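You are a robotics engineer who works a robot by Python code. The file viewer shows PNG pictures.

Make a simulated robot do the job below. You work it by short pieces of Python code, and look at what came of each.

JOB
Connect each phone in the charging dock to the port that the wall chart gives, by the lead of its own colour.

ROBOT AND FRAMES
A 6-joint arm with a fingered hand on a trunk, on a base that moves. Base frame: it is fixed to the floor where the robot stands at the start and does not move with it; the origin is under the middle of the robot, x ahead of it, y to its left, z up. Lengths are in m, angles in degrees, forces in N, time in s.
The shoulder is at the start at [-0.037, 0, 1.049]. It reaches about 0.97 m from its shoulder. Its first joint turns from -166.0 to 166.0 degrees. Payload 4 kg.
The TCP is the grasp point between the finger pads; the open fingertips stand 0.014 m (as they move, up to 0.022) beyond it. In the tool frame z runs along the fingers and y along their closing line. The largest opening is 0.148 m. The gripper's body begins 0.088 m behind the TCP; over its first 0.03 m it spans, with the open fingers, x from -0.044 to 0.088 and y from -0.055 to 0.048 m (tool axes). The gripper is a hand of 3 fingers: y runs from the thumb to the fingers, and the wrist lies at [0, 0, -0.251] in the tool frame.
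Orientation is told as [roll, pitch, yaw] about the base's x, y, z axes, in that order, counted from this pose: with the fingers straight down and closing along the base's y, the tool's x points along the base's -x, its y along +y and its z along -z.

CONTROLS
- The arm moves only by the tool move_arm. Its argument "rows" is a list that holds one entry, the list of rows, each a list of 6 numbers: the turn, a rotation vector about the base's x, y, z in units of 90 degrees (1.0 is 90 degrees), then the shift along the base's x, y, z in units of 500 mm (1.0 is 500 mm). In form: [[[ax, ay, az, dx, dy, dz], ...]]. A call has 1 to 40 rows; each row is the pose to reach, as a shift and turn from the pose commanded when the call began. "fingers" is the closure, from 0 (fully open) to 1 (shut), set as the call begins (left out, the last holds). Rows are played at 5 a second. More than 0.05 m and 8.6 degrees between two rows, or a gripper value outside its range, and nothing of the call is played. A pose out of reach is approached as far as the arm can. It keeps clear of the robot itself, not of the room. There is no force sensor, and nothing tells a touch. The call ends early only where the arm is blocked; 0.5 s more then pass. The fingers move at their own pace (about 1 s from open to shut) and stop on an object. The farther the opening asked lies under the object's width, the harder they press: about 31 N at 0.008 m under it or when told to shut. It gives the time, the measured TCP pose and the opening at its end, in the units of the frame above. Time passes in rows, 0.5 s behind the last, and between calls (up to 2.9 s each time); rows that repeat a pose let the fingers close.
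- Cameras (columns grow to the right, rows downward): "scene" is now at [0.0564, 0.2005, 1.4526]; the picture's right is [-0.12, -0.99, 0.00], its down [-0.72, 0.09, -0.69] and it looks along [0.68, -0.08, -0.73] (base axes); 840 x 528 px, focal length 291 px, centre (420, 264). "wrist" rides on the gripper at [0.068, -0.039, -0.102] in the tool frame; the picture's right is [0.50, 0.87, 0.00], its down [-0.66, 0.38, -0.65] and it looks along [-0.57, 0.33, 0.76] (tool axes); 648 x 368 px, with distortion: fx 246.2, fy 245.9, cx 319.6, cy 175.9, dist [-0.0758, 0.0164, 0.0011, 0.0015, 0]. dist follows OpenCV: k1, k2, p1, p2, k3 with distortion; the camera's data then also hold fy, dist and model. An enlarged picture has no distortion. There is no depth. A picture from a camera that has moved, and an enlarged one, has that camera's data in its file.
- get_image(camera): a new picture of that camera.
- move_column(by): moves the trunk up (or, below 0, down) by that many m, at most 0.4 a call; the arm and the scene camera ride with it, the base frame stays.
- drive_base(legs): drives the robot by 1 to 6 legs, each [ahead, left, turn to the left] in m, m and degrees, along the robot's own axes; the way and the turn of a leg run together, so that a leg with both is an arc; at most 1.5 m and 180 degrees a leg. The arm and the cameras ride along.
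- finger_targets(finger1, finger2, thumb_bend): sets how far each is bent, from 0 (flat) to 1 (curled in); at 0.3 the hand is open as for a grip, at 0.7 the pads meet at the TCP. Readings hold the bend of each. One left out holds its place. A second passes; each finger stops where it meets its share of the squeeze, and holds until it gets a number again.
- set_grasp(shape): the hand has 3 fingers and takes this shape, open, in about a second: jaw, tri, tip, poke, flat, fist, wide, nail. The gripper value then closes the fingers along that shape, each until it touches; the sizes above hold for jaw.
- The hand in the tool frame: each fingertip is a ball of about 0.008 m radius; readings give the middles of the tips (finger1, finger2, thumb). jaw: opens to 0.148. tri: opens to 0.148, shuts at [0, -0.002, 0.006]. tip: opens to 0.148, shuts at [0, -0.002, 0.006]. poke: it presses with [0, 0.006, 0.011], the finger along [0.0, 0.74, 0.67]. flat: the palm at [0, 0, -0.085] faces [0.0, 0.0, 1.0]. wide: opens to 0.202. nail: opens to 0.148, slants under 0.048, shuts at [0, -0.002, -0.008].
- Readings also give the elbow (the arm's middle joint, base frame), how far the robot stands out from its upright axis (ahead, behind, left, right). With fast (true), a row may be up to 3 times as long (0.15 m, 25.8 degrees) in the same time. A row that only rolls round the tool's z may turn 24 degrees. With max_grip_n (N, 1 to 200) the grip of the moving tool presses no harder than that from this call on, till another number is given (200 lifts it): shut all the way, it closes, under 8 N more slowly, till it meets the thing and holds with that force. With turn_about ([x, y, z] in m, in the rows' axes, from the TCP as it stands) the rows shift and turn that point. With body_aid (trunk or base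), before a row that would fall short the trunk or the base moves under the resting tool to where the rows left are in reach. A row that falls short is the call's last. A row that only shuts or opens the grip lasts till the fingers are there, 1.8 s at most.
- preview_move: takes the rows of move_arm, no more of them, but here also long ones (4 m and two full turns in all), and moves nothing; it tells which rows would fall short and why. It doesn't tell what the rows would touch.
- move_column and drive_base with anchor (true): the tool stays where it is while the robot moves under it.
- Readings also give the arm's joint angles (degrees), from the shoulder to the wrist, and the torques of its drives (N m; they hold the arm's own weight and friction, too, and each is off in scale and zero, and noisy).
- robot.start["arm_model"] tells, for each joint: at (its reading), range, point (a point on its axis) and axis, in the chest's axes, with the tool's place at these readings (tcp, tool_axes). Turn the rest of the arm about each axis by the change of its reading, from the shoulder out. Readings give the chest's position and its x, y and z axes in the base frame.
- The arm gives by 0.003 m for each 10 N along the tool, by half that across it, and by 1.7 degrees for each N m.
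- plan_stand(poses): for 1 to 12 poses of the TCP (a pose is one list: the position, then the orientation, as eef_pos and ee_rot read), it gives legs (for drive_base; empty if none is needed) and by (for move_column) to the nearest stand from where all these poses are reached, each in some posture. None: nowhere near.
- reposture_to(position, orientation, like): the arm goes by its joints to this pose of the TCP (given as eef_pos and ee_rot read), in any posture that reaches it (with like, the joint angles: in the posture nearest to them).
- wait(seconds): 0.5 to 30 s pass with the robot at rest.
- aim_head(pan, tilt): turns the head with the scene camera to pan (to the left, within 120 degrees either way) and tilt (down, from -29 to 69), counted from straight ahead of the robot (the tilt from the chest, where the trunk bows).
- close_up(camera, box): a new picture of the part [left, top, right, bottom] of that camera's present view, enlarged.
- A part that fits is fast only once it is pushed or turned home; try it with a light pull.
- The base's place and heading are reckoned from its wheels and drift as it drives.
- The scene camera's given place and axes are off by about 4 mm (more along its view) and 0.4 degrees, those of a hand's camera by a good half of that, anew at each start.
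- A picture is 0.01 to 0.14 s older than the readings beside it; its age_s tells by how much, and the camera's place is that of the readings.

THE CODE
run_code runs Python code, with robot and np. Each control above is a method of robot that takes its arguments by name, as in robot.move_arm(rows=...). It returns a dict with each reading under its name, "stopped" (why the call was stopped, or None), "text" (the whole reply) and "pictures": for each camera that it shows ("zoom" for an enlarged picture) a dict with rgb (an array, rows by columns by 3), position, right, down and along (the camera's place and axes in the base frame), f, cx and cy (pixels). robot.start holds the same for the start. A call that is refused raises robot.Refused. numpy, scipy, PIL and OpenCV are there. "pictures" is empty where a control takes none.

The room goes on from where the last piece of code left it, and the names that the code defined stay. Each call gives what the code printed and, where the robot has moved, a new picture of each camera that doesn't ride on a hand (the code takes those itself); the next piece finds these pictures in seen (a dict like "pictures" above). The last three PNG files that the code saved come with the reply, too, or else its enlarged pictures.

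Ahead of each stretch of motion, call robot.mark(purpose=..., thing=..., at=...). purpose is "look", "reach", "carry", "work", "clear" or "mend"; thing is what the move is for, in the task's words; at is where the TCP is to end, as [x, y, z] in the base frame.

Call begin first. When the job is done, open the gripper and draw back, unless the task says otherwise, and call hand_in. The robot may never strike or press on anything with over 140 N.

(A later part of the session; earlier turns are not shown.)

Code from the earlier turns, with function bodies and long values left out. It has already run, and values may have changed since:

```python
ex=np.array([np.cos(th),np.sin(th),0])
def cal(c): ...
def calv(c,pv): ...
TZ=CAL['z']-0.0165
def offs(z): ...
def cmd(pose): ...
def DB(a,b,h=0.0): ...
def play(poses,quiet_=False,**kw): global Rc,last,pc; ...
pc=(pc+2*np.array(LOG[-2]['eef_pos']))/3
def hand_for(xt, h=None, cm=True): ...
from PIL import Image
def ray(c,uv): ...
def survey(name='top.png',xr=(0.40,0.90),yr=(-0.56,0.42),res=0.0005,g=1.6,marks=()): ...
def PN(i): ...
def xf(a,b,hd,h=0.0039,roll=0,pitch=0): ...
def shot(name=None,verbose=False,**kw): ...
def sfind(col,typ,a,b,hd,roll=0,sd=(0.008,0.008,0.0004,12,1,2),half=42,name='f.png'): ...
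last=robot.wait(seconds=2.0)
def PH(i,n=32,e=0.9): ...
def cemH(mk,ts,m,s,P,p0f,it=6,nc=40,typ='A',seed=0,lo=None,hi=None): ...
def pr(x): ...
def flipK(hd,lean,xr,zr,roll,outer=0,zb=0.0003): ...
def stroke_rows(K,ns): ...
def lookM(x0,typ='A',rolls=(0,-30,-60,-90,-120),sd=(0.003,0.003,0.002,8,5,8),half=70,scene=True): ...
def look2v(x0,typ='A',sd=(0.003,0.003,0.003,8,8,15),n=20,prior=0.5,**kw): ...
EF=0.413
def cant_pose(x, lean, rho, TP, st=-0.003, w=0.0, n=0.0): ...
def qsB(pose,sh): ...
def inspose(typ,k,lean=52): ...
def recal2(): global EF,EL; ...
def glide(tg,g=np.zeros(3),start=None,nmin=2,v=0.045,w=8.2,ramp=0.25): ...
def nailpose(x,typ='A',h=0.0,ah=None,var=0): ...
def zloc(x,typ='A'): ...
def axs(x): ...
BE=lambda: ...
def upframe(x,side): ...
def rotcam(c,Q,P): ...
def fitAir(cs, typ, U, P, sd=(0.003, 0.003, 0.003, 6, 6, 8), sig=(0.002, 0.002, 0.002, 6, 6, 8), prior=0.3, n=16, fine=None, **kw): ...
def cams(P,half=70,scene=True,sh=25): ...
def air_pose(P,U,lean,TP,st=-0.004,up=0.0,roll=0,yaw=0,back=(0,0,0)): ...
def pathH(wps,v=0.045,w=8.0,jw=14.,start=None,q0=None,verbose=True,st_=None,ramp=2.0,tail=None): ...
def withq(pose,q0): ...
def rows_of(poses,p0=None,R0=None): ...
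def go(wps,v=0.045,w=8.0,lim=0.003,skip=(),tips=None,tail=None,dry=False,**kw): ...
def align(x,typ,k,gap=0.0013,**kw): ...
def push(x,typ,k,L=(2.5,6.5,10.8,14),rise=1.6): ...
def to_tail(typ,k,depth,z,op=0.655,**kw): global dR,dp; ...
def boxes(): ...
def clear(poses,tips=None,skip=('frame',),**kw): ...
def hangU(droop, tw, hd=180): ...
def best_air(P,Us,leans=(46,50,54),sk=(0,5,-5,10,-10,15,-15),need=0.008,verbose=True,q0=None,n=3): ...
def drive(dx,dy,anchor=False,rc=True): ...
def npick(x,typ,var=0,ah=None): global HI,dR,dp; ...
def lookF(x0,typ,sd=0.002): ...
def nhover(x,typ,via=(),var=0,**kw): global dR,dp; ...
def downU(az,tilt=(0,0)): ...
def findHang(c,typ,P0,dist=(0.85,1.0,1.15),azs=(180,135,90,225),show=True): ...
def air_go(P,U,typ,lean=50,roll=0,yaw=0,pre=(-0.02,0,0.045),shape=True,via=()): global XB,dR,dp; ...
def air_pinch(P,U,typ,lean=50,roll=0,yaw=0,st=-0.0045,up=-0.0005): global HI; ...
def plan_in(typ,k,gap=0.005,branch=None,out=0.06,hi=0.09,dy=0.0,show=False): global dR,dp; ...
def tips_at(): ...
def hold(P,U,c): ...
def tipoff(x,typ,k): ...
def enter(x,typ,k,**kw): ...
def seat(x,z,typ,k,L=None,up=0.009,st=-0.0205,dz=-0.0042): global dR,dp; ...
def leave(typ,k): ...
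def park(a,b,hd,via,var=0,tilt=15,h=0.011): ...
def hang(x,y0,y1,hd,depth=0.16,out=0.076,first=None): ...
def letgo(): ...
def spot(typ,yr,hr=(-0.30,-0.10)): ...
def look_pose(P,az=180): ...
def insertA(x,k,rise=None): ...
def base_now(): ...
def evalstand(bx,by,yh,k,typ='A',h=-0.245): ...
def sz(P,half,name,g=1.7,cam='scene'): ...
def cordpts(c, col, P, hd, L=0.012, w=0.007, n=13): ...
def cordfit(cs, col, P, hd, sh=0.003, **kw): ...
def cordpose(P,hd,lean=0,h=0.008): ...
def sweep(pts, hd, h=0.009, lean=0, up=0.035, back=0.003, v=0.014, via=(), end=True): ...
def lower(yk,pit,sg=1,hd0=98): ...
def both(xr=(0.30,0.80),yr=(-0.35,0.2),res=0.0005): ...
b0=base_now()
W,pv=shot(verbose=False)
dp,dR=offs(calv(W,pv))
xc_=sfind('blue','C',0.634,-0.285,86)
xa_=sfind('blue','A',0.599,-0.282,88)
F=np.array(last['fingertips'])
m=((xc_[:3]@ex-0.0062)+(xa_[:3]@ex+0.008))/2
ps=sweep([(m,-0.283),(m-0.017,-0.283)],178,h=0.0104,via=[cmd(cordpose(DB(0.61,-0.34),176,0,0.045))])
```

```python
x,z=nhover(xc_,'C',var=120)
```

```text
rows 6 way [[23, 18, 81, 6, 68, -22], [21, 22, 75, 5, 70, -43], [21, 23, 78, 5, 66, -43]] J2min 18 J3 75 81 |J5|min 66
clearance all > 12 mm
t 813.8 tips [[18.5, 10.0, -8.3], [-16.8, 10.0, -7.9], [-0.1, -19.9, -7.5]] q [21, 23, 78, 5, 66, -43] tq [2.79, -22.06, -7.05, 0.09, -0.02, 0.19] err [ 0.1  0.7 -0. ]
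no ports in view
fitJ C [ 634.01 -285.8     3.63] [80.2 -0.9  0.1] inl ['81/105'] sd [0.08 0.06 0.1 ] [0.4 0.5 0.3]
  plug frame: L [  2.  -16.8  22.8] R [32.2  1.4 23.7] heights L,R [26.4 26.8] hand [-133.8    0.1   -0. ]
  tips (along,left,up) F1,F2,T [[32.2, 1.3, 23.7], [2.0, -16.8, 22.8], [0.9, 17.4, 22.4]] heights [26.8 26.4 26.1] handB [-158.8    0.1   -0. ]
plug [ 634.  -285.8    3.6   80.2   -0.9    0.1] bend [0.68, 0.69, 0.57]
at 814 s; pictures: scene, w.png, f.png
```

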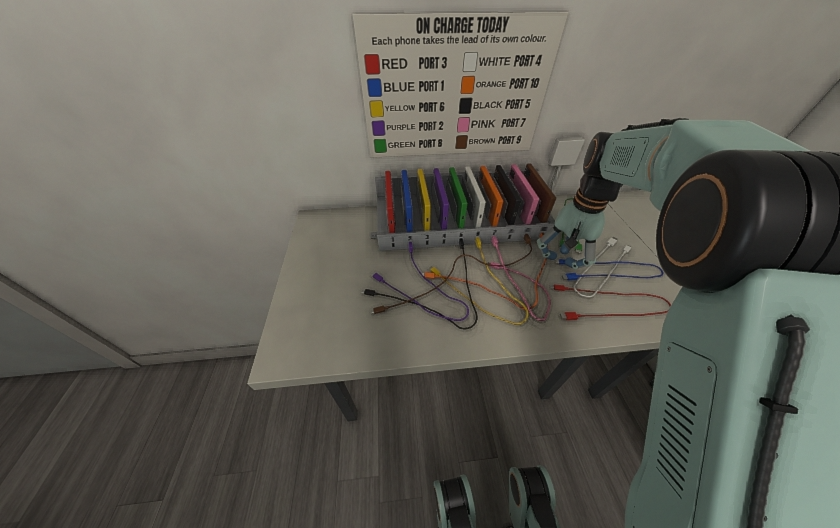

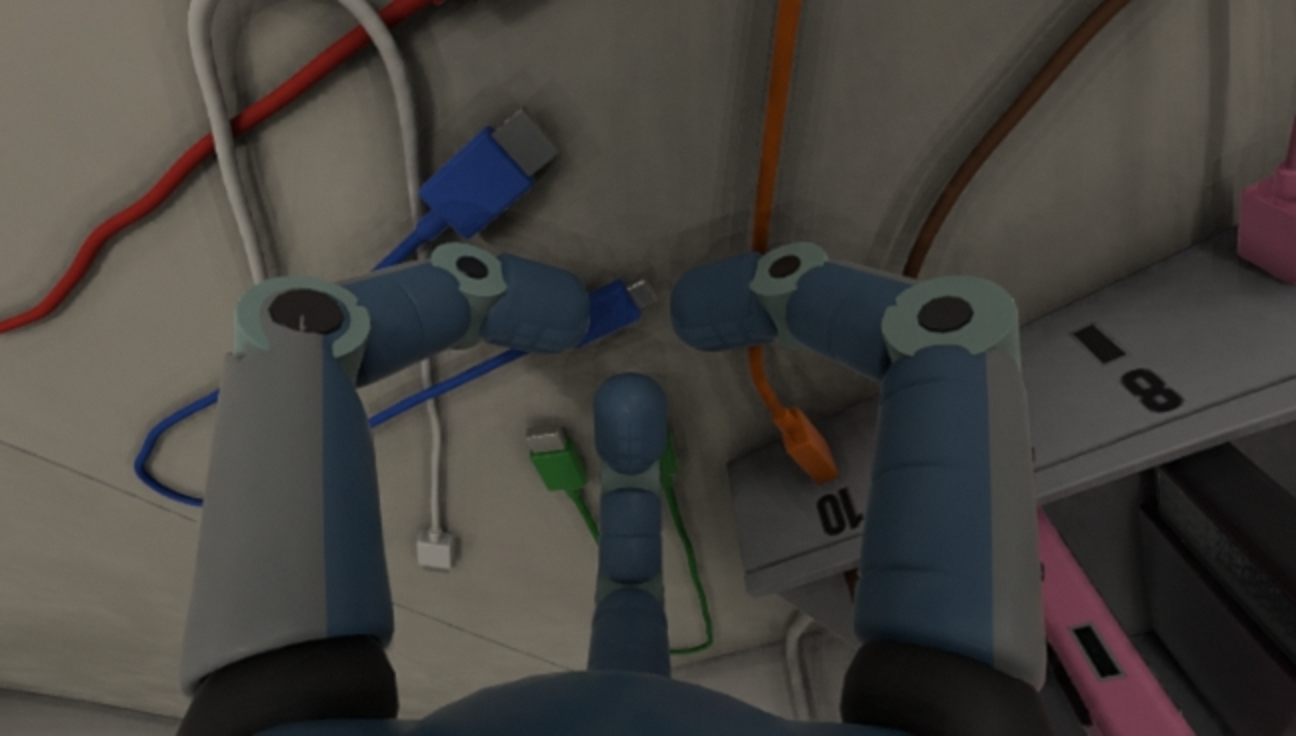

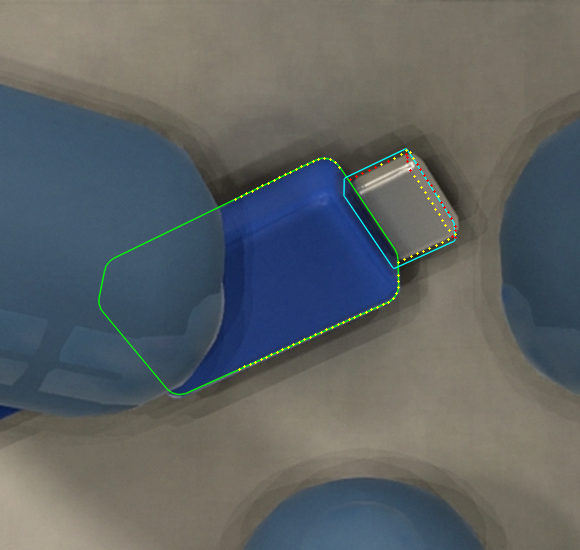

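```python
x,z=npick(x,'C',var=120)
```

```text
t 814.7 tips [[17.4, 9.8, -7.8], [-16.8, 10.0, -7.9], [-0.1, -19.9, -7.5]] q [21, 24, 79, 5, 64, -42] tq [2.7, -20.14, -6.12, -0.06, 0.16, 0.11] err [0.5 2.  1.7]
t 815.8 tips [[13.2, 7.9, -8.4], [-13.0, 7.7, -7.8], [-0.5, -15.3, -8.0]] q [21, 24, 79, 6, 64, -43] tq [2.49, -20.22, -6.36, 0.0, 0.09, 0.14] err [0.2 2.  1.8]
t 816.9 tips [[11.6, 7.1, -7.4], [-11.8, 7.6, -8.0], [-0.1, -13.8, -7.8]] q [21, 23, 78, 5, 66, -42] tq [2.57, -21.64, -7.59, 0.07, 0.12, 0.1] err [-0.4  1.2  0.5]
fitJ C [ 636.   -286.11   23.63] [ 79.3 -10.8   2.5] inl ['53/56'] sd [0.29 0.14 0.36] [0.6 1.1 1.4]
  plug frame: L [  2.2 -12.    4.4] R [21.7  0.6  7. ] heights L,R [27.  26.4] hand [-134.6    0.    -0.1]
  tips (along,left,up) F1,F2,T [[21.7, 0.3, 7.0], [2.2, -12.2, 3.9], [1.2, 12.1, 3.5]] heights [26.4 27.  26.8] handB [-159.6    0.    -0.1]
plug [ 636.  -286.1   23.6   79.3  -10.8    2.5] bend [0.72, 0.72, 0.6]
at 817 s; pictures: scene, w.png, f.png
```

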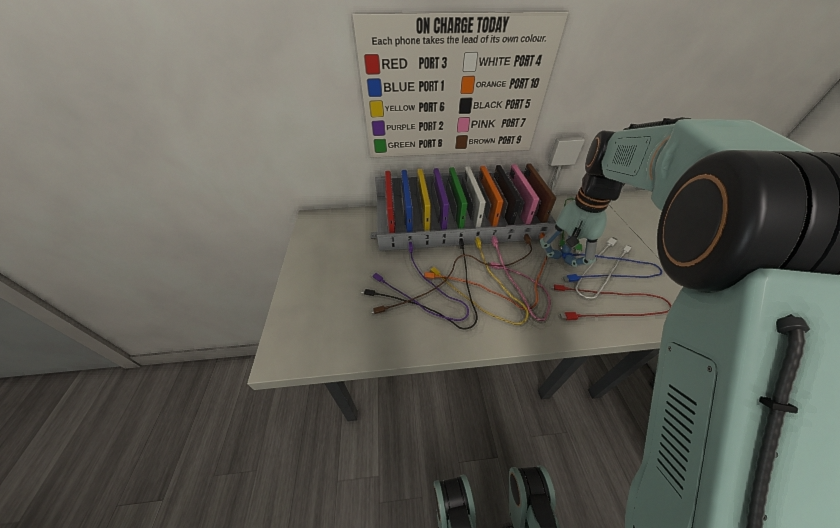

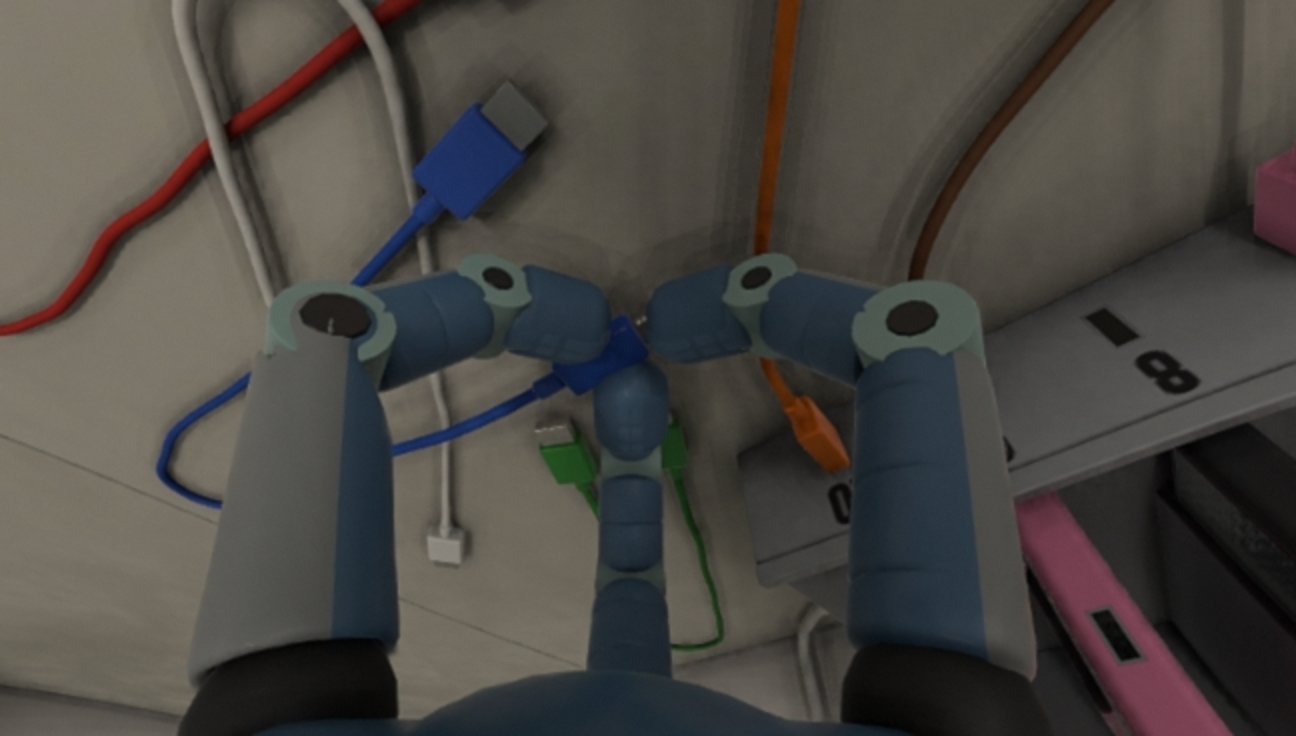

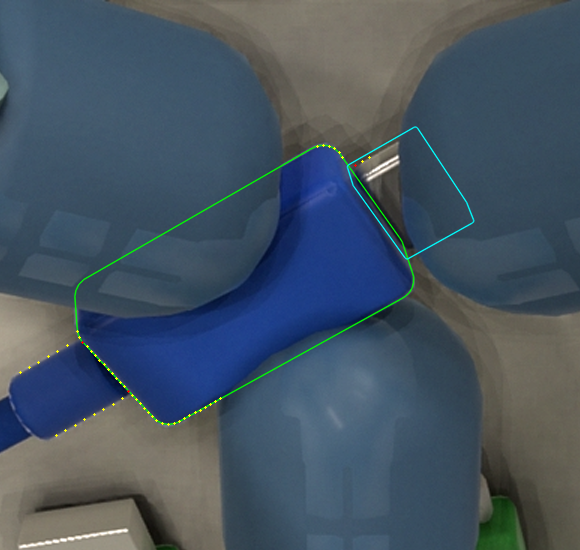

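```python
dp,dR=np.array([0,0,0.001]),np.eye(3);pit=x[4]
w=[hand_for(xf(0.625,-0.335,58,0.12,0,pit+15)),hand_for(xf(0.61,-0.38,20,0.25,0,pit+35)),hand_for(xf(0.585,-0.365,-12,0.39,0,pit+52))]
ps=go(w,v=0.03,w=6.5,dry=True,tips=np.array(last['fingertips']))
robot.mark(purpose='carry',thing='blue lead, lift it clear of the white lead',at=w[-1][0].tolist())
play(ps)
def szb(box,name='a.png',g=1.7):
    zz=robot.close_up(camera='scene',box=box)['pictures']['zoom'];Image.fromarray(np.clip(zz['rgb'].astype(float)*g,0,255).astype(np.uint8)).resize((1260,792),Image.BICUBIC).save(name);return zz
szb([480,130,800,331])
W=robot.get_image(camera='wrist')['pictures']['wrist'];Image.fromarray(np.clip(W['rgb']*1.5,0,255).astype(np.uint8)).resize((1296,736),Image.BICUBIC).save('w.png')
```

```text
rows 19 way [[21, 23, 78, 5, 66, -42], [34, 20, 70, 23, 77, -37], [48, 10, 73, 42, 73, -13], [48, -8, 81, 40, 54, 18]] J2min -8 J3 70 81 |J5|min 54
clearance all > 12 mm
t 821.1 tips [[11.6, 7.1, -7.4], [-11.8, 7.6, -8.0], [0.9, -13.5, -9.5]] q [48, -8, 81, 39, 54, 19] tq [2.45, -10.41, -8.2, 0.76, -0.45, 0.07] err [-1.5  1.5  0.3]
at 823 s; pictures: scene, a.png, w.png
```

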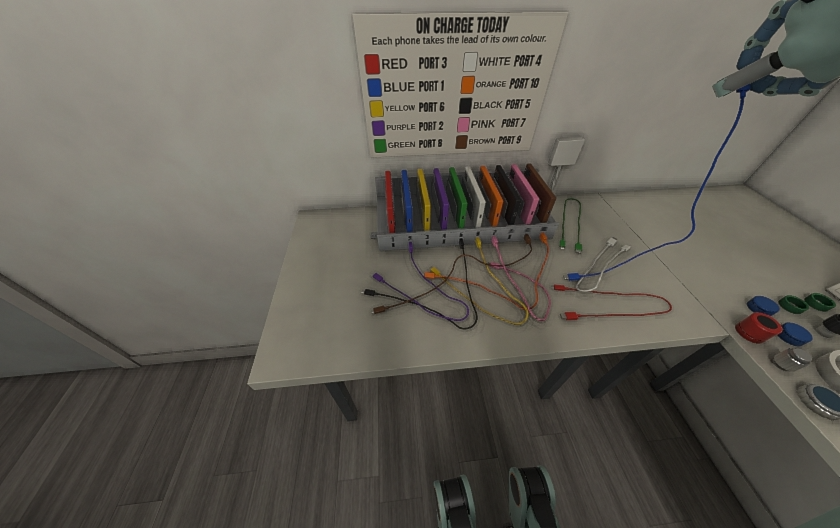

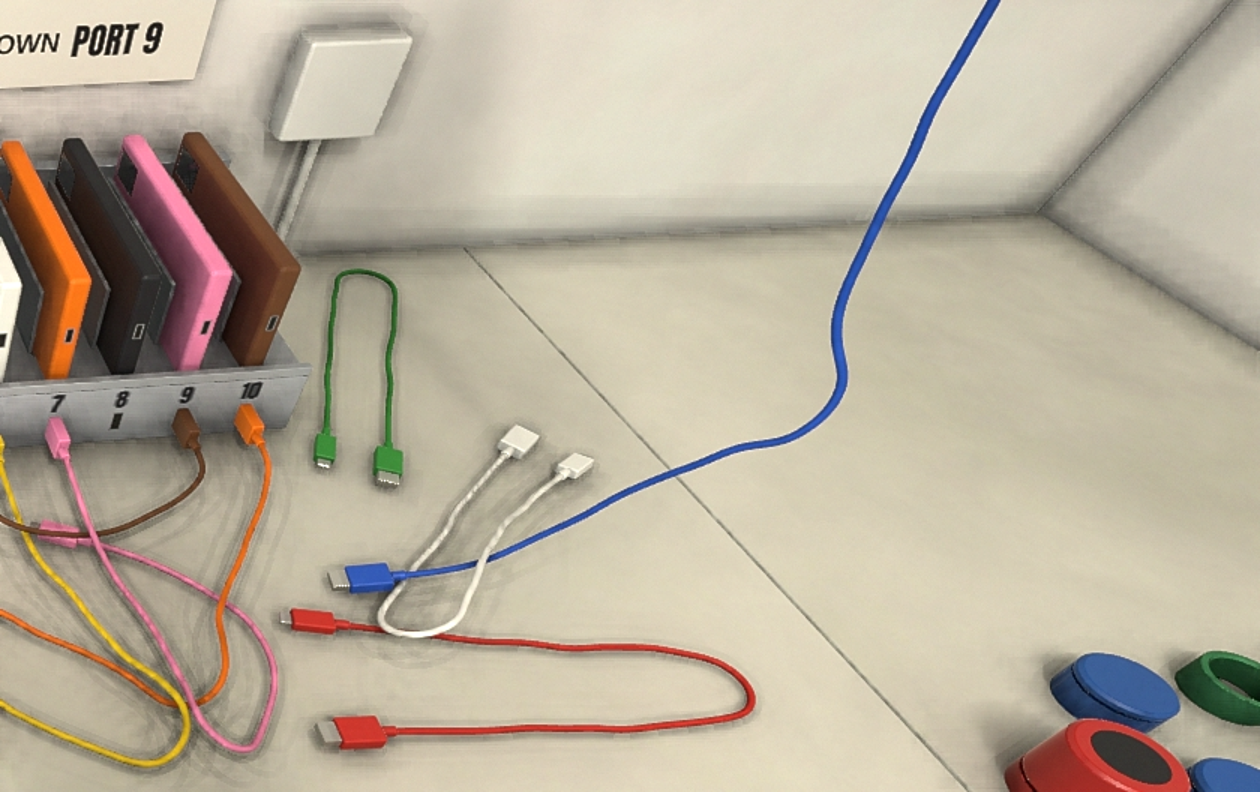

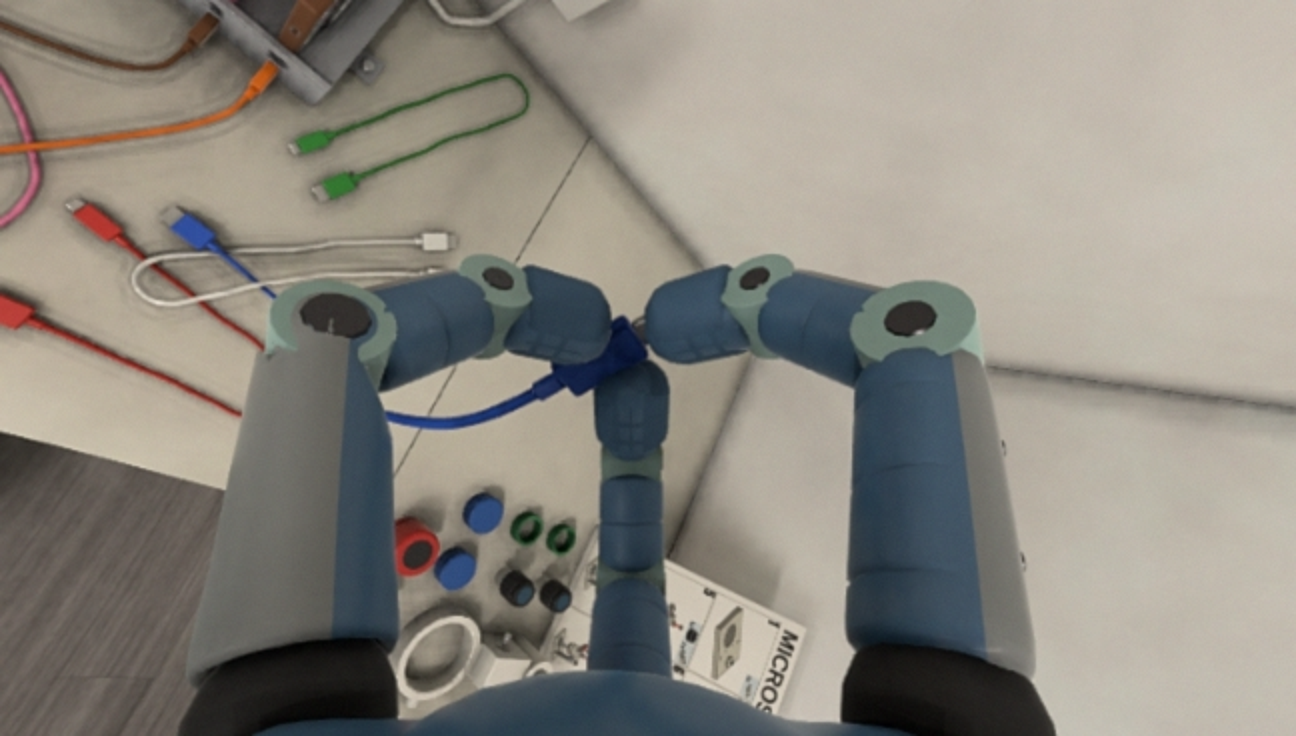

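```python
w=[hand_for(xf(0.575,-0.325,-15,0.545,0,pit+62))]
ps=go(w,v=0.02,w=5,dry=True,tips=np.array(last['fingertips']))
play(ps);robot.wait(seconds=0.5) if False else None
szb([480,130,800,331])
W=robot.get_image(camera='wrist')['pictures']['wrist'];Image.fromarray(np.clip(W['rgb']*1.5,0,255).astype(np.uint8)).resize((1296,736),Image.BICUBIC).save('w.png')
```

```text
rows 11 way [[48, -8, 81, 40, 54, 18], [50, -9, 60, 36, 63, 33]] J2min -10 J3 60 81 |J5|min 54
clearance all > 12 mm
t 825.2 tips [[11.6, 7.1, -7.4], [-11.8, 7.6, -8.0], [-0.4, -14.4, -7.7]] q [50, -9, 59, 36, 63, 33] tq [1.78, -8.65, -6.55, 0.62, -0.76, 0.1] err [ 1.4 -0.3  1.1]
at 828 s; pictures: scene, a.png, w.png
```

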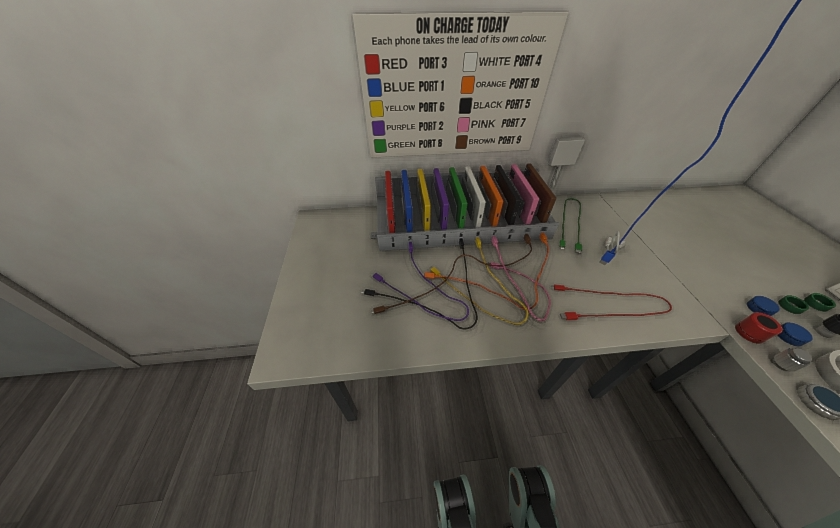

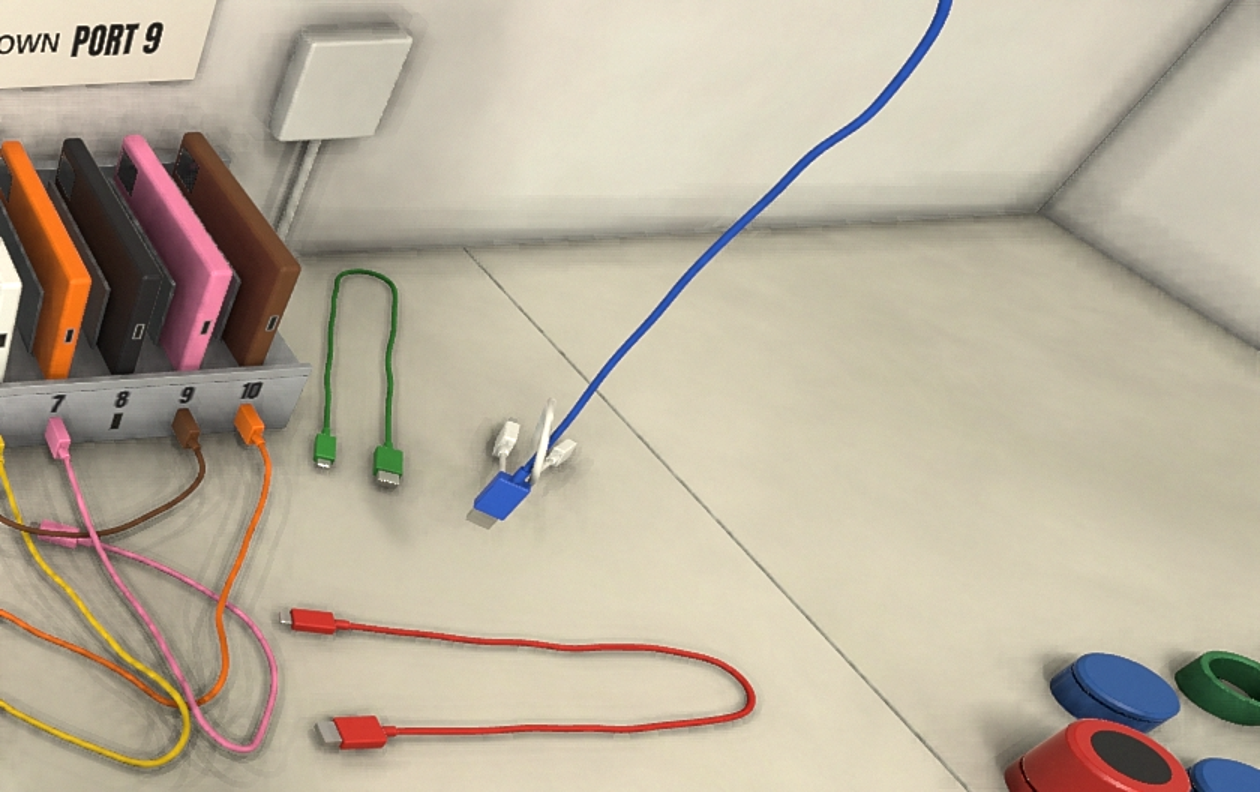

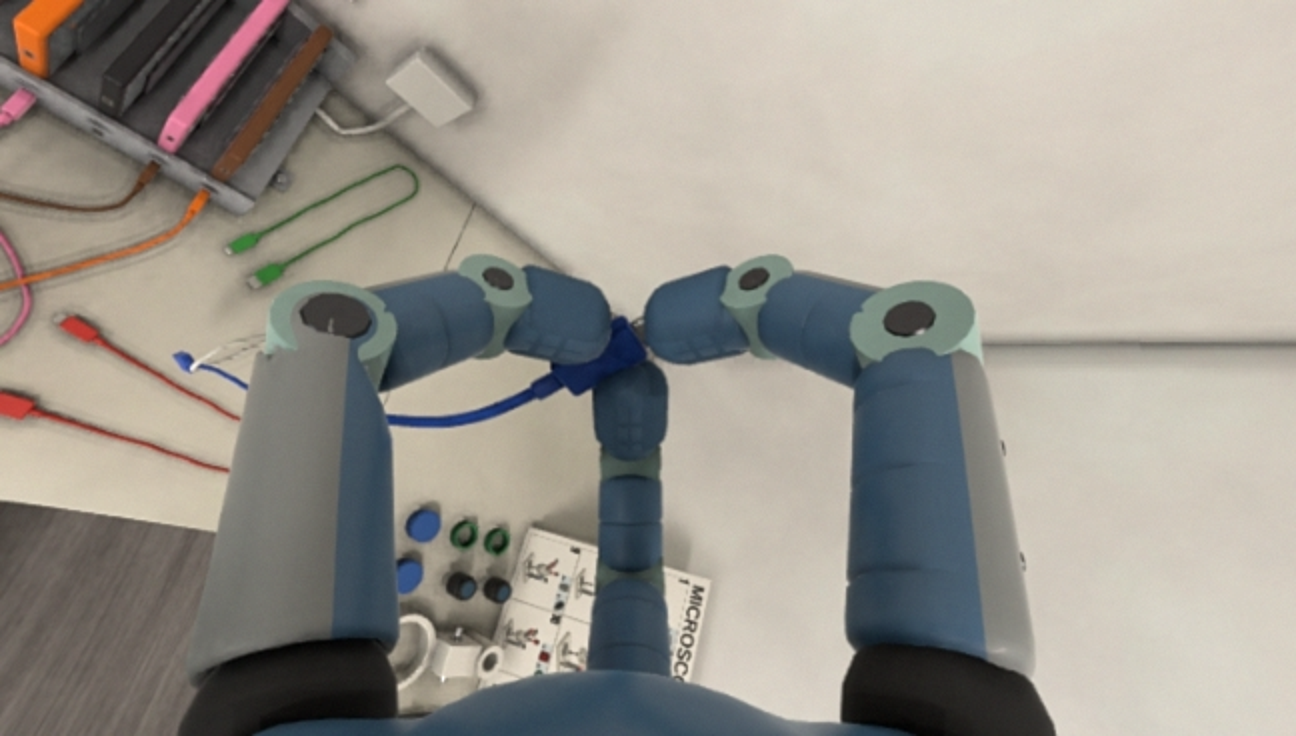

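```python
zs_=szb([580,222,650,266],'a.png',g=1.5)
zw_=robot.close_up(camera='wrist',box=[70,150,160,201])['pictures']['zoom'];Image.fromarray(np.clip(zw_['rgb'].astype(float)*1.2,0,255).astype(np.uint8)).resize((1260,715),Image.BICUBIC).save('b.png')
W,pv=shot(verbose=False);Wc=calv(W,pv);S=robot.get_image(camera='scene')['pictures']['scene'];Sc=cal(S)
def tri(a,b):
    (o1,d1),(o2,d2)=a,b;t=np.linalg.lstsq(np.c_[d1,-d2],o2-o1,rcond=None)[0];P=(o1+d1*t[0]+o2+d2*t[1])/2;return P,np.linalg.norm(o1+d1*t[0]-o2-d2*t[1])
P,e=tri(ray(Sc,(607.5,256)),ray(Wc,(92,180)));print(np.round(BE()@(P-[0,0,TZ])*1e3),e,np.round(BE()@(np.array(Wc['position'])-[0,0,TZ])*1e3),np.round(BE()@(np.array(Sc['position'])-[0,0,TZ])*1e3))
```

```text
[ 562. -307.   94.] 0.0012223730711838268 [ 539. -239.  631.] [194. 108. 505.]
at 831 s; pictures: a.png, b.png
```

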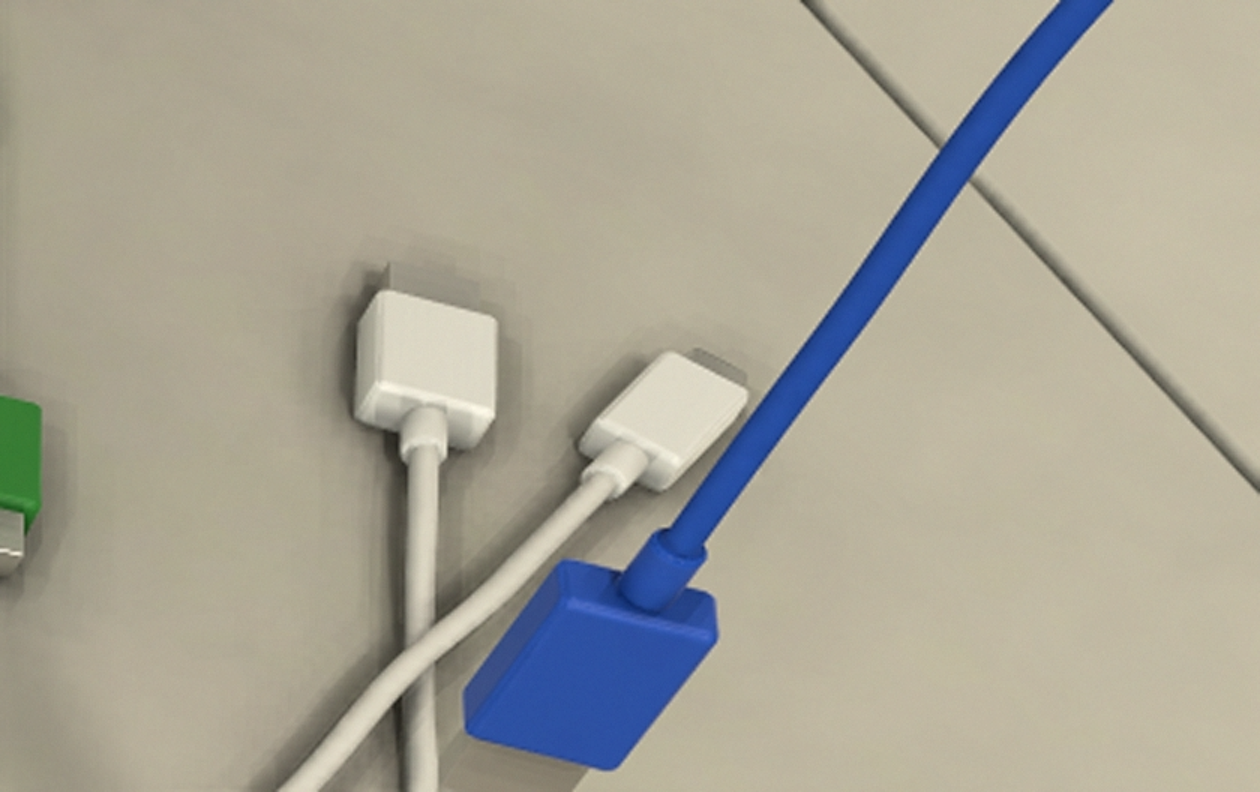

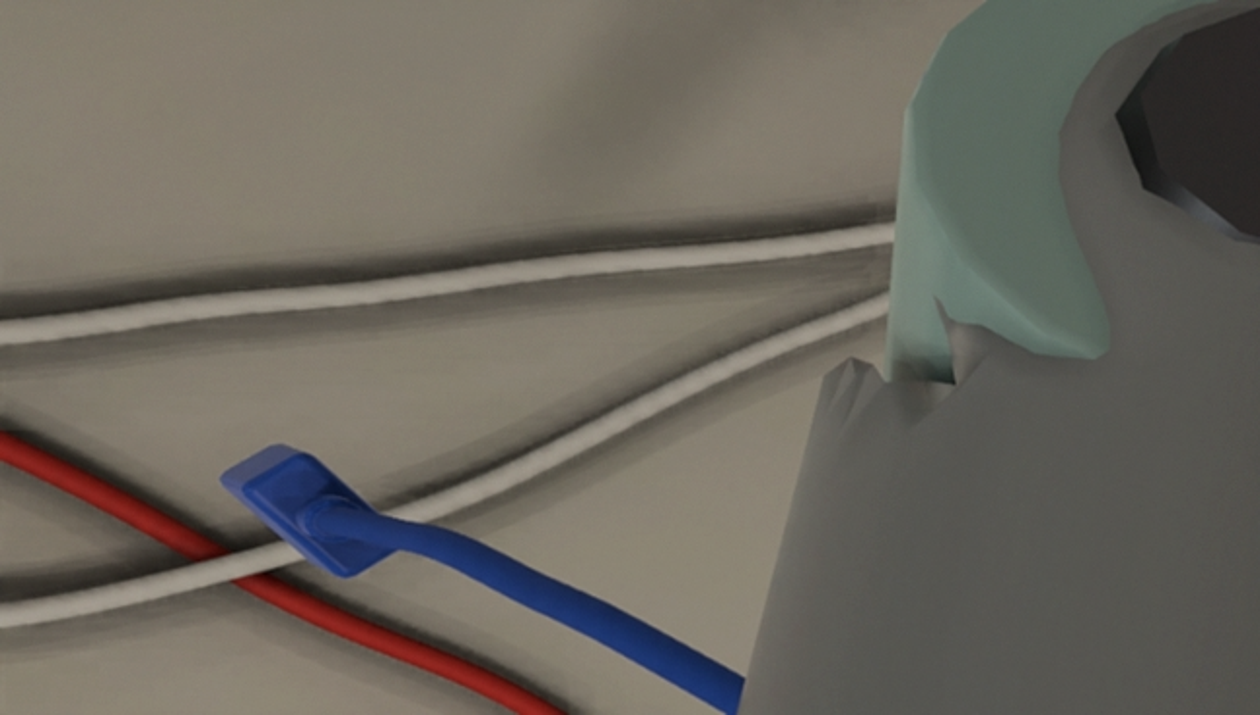

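```python
survey('top.png',xr=(0.40,0.90),yr=(-0.56,-0.08),res=0.0005)
b0=base_now();robot.mark(purpose='carry',thing='blue lead, to the free edge near port 1',at=DB(0.35,0.27,0.53).tolist())
drive(-0.03-b0[0],0.29-b0[1]);recal2();print(BE()@(pc-[0,0,TZ]))
S=robot.get_image(camera='scene')['pictures']['scene'];Image.fromarray(np.clip(S['rgb']*1.5,0,255).astype(np.uint8)).resize((1260,792),Image.BICUBIC).save('s.png')
def layw(y,pit,hd=(-15,-30,-28,-14,0),xe=0.642,ye=None):
    ye=y if ye is None else ye
    return [hand_for(xf(0.35,y-0.02,hd[0],0.52,0,pit+60)),hand_for(xf(0.375,y,hd[1],0.31,0,pit+48)),hand_for(xf(0.50,y+(ye-y)*0.4,hd[2],0.17,0,pit+34)),hand_for(xf(0.59,y+(ye-y)*0.75,hd[3],0.07,0,pit+22)),hand_for(xf(xe,ye,hd[4],0.0105,0,pit+14))]
w=layw(0.27,pit);ps=go(w,v=0.03,w=6.5,dry=True,tips=np.array(last['fingertips']))
for (p_,R_),q in list(zip(ps,pathH.q))[::3]: print(np.round(BE()@(p_-[0,0,TZ])*1e3),np.round(q))
```

```text
t 835.5 None base [-0.1491, 0.2504, 25.9] q [50, -9, 59, 36, 63, 33]
base at -0.029 0.29
n 14 d ex mm 3.34 d ey mm 1.78 yaw deg 0.197 sd [0.4238 0.25  ]
recal n 14 YD 25.201 D0 0.7239 L0 0.1175
[0.4529 0.0547 0.5518]
rows 31 way [[50, -9, 59, 36, 63, 33], [-21, -33, 82, -39, 67, 92], [-23, -28, 109, -49, 64, 125], [-7, -4, 99, -32, 48, 111], [-1, 17, 82, -11, 48, 80], [1, 33, 62, -2, 58, 59]] J2min -34 J3 59 110 |J5|min 48
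clearance {'table': (4.3, 'Tm', 30)}
[449.  61. 552.] [ 49. -10.  59.  34.  63.  35.]
[411. 132. 549.] [ 30. -18.  64.   7.  65.  53.]
[371. 210. 540.] [ -2. -28.  74. -24.  67.  74.]
[364. 256. 489.] [-24. -34.  89. -44.  67. 105.]
[372. 260. 402.] [-25. -33. 101. -48.  66. 119.]
[383. 265. 315.] [-23. -28. 109. -49.  64. 125.]
[432. 268. 243.] [-16. -18. 108. -44.  56. 121.]
[497. 265. 184.] [ -8.  -6. 101. -33.  48. 113.]
[557. 266. 119.] [ -4.   7.  90. -21.  48.  97.]
[615. 268.  53.] [ 0. 21. 78. -8. 49. 74.]
[652. 270.   9.] [ 1. 33. 62. -2. 58. 59.]
at 838 s; pictures: scene, top.png, s.png
```

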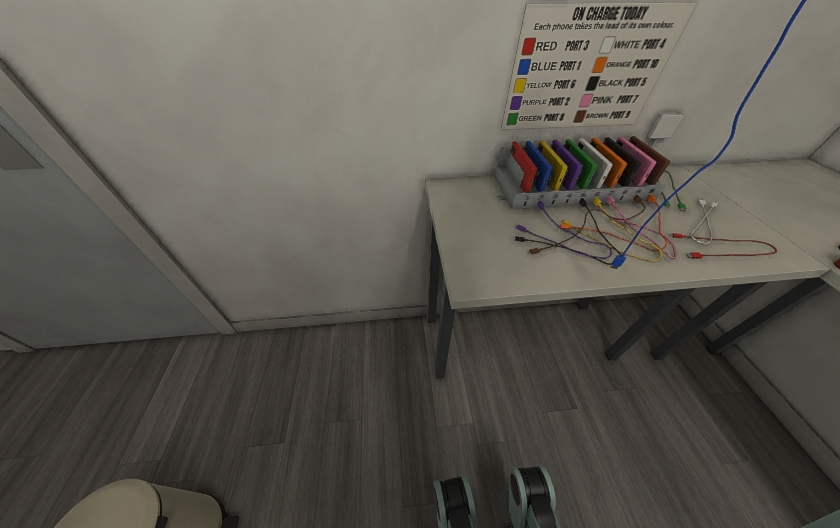

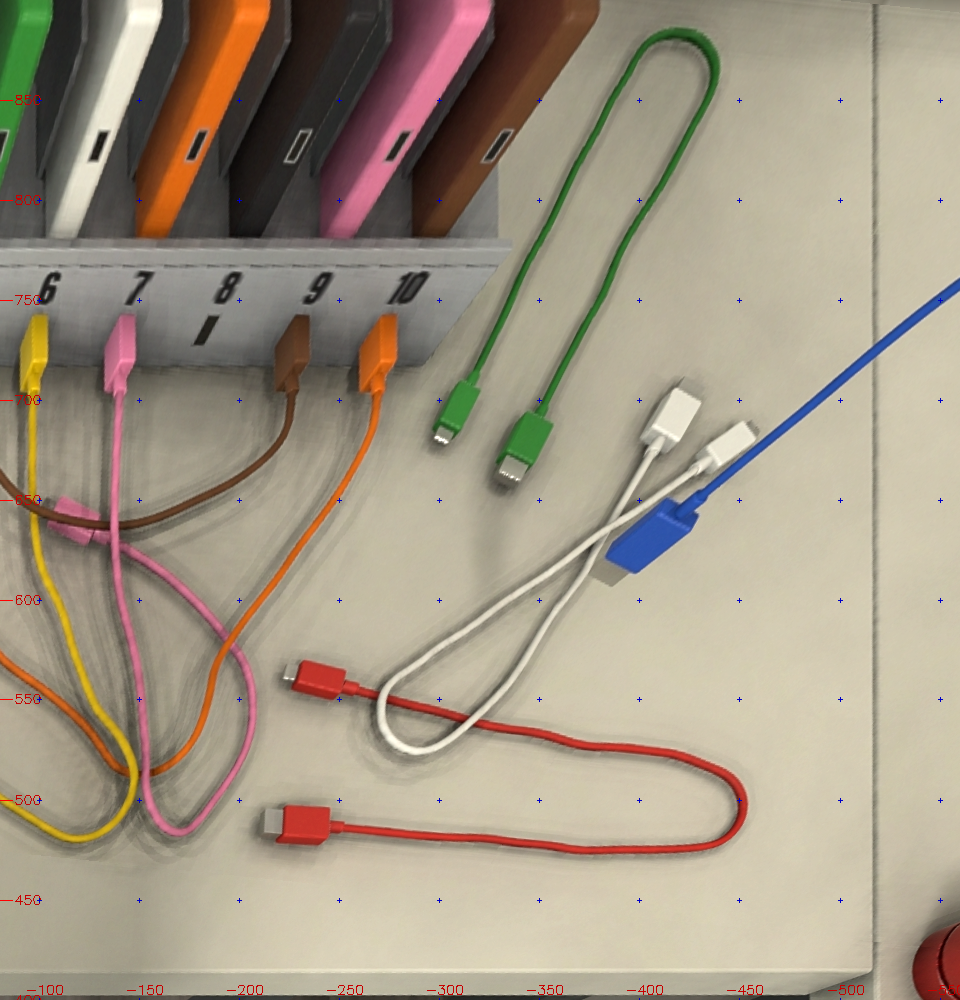

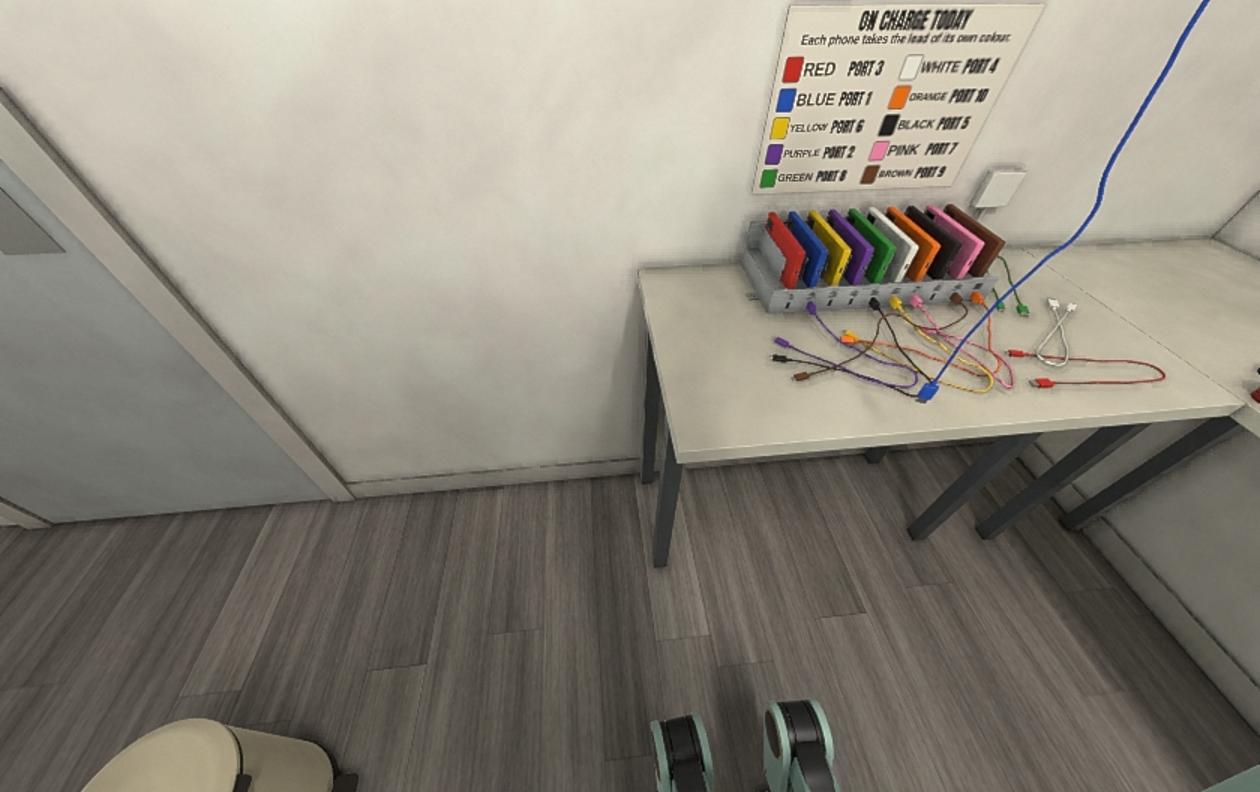

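```python
w=layw(0.27,pit,hd=(0,-6,-10,-7,0),xe=EF+0.226);ps=go(w,v=0.03,w=6.5,dry=True,tips=np.array(last['fingertips']))
robot.mark(purpose='carry',thing='blue lead, hang its dock plug over the edge',at=w[-1][0].tolist())
play(ps);both(xr=(0.25,0.80),yr=(-0.1,0.42))
```

```text
rows 31 way [[50, -9, 59, 36, 63, 33], [31, -34, 83, 30, 63, 34], [-3, -35, 113, -15, 41, 76], [-2, -7, 103, -16, 38, 81], [0, 16, 82, -7, 46, 70], [1, 33, 61, -2, 58, 59]] J2min -37 J3 59 114 |J5|min 38
clearance {'table': (4.3, 'Tm', 30)}
Traceback (most recent call last):
  File "code521", line 1, in <module>
    w=layw(0.27,pit,hd=(0,-6,-10,-7,0),xe=EF+0.226);ps=go(w,v=0.03,w=6.5,dry=True,tips=np.array(last['fingertips']))
                                                       ~~^^^^^^^^^^^^^^^^^^^^^^^^^^^^^^^^^^^^^^^^^^^^^^^^^^^^^^^^^^^
  File "code424", line 23, in go
    if 'every row' not in t_: raise RuntimeError('preview: '+t_[:400])
                              ^^^^^^^^^^^^^^^^^^^^^^^^^^^^^^^^^^^^^^^^
RuntimeError: preview: would fall short: row 3, 4, 5, 6, 7, 8, 9, 10, 11, 12, 13, 14, 15, 16, 17, 18, 19, 20, 21, 22, 23, 24, 25, 26, 27 (row 3: the arm would meet the robot's body; short by 0.029 m and 1.0 degrees; another posture of the arm reaches the last pose; with body_aid the robot looks for a place from which the rows are in reach)
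fingertips at the last pose, as now bent (base frame): [[0.485, 0.529, 0.82], [0.
at 838 s; pictures: scene
```

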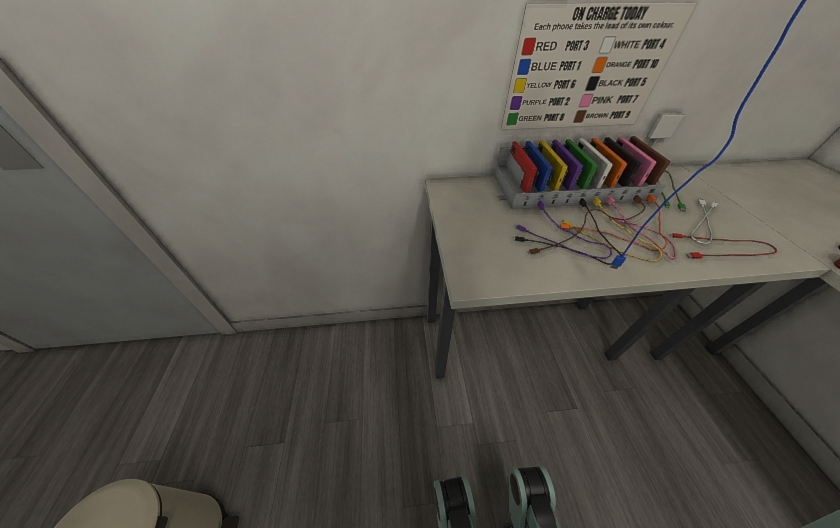

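```python
def layw(y,pit,hd=(-10,-15,-14,-8,0),xe=None,ye=None):
    ye=y if ye is None else ye;xe=EF+0.226 if xe is None else xe
    return [hand_for(xf(EF-0.035,y-0.025,hd[0],0.505,0,pit+42)),hand_for(xf(EF-0.025,y,hd[1],0.31,0,pit+30)),hand_for(xf(EF+0.085,y+(ye-y)*0.4,hd[2],0.17,0,pit+25)),hand_for(xf(EF+0.175,y+(ye-y)*0.75,hd[3],0.07,0,pit+20)),hand_for(xf(xe,ye,hd[4],0.0105,0,pit+14))]
w=layw(0.27,pit);ps=go(w,v=0.03,w=6.5,dry=True,tips=np.array(last['fingertips']))
robot.mark(purpose='carry',thing='blue lead, hang its dock plug over the edge',at=w[-1][0].tolist())
play(ps);both(xr=(0.25,0.80),yr=(-0.1,0.42))
```

```text
rows 29 way [[50, -9, 59, 36, 63, 33], [4, -18, 60, -6, 82, 65], [-5, -21, 94, -14, 66, 82], [-1, -1, 93, -12, 52, 81], [0, 18, 79, -7, 50, 71], [1, 33, 61, -2, 58, 59]] J2min -21 J3 56 98 |J5|min 50
clearance {'table': (4.3, 'Tm', 28)}
t 844.1 tips [[10.9, 7.0, -8.4], [-11.8, 7.6, -8.0], [-0.4, -14.4, -7.7]] q [1, 34, 61, -2, 58, 59] tq [0.94, -26.03, -7.93, 0.11, -0.3, 0.15] err [-2.   0.1  0.1]
at 850 s; pictures: scene, top.png, w.png
```

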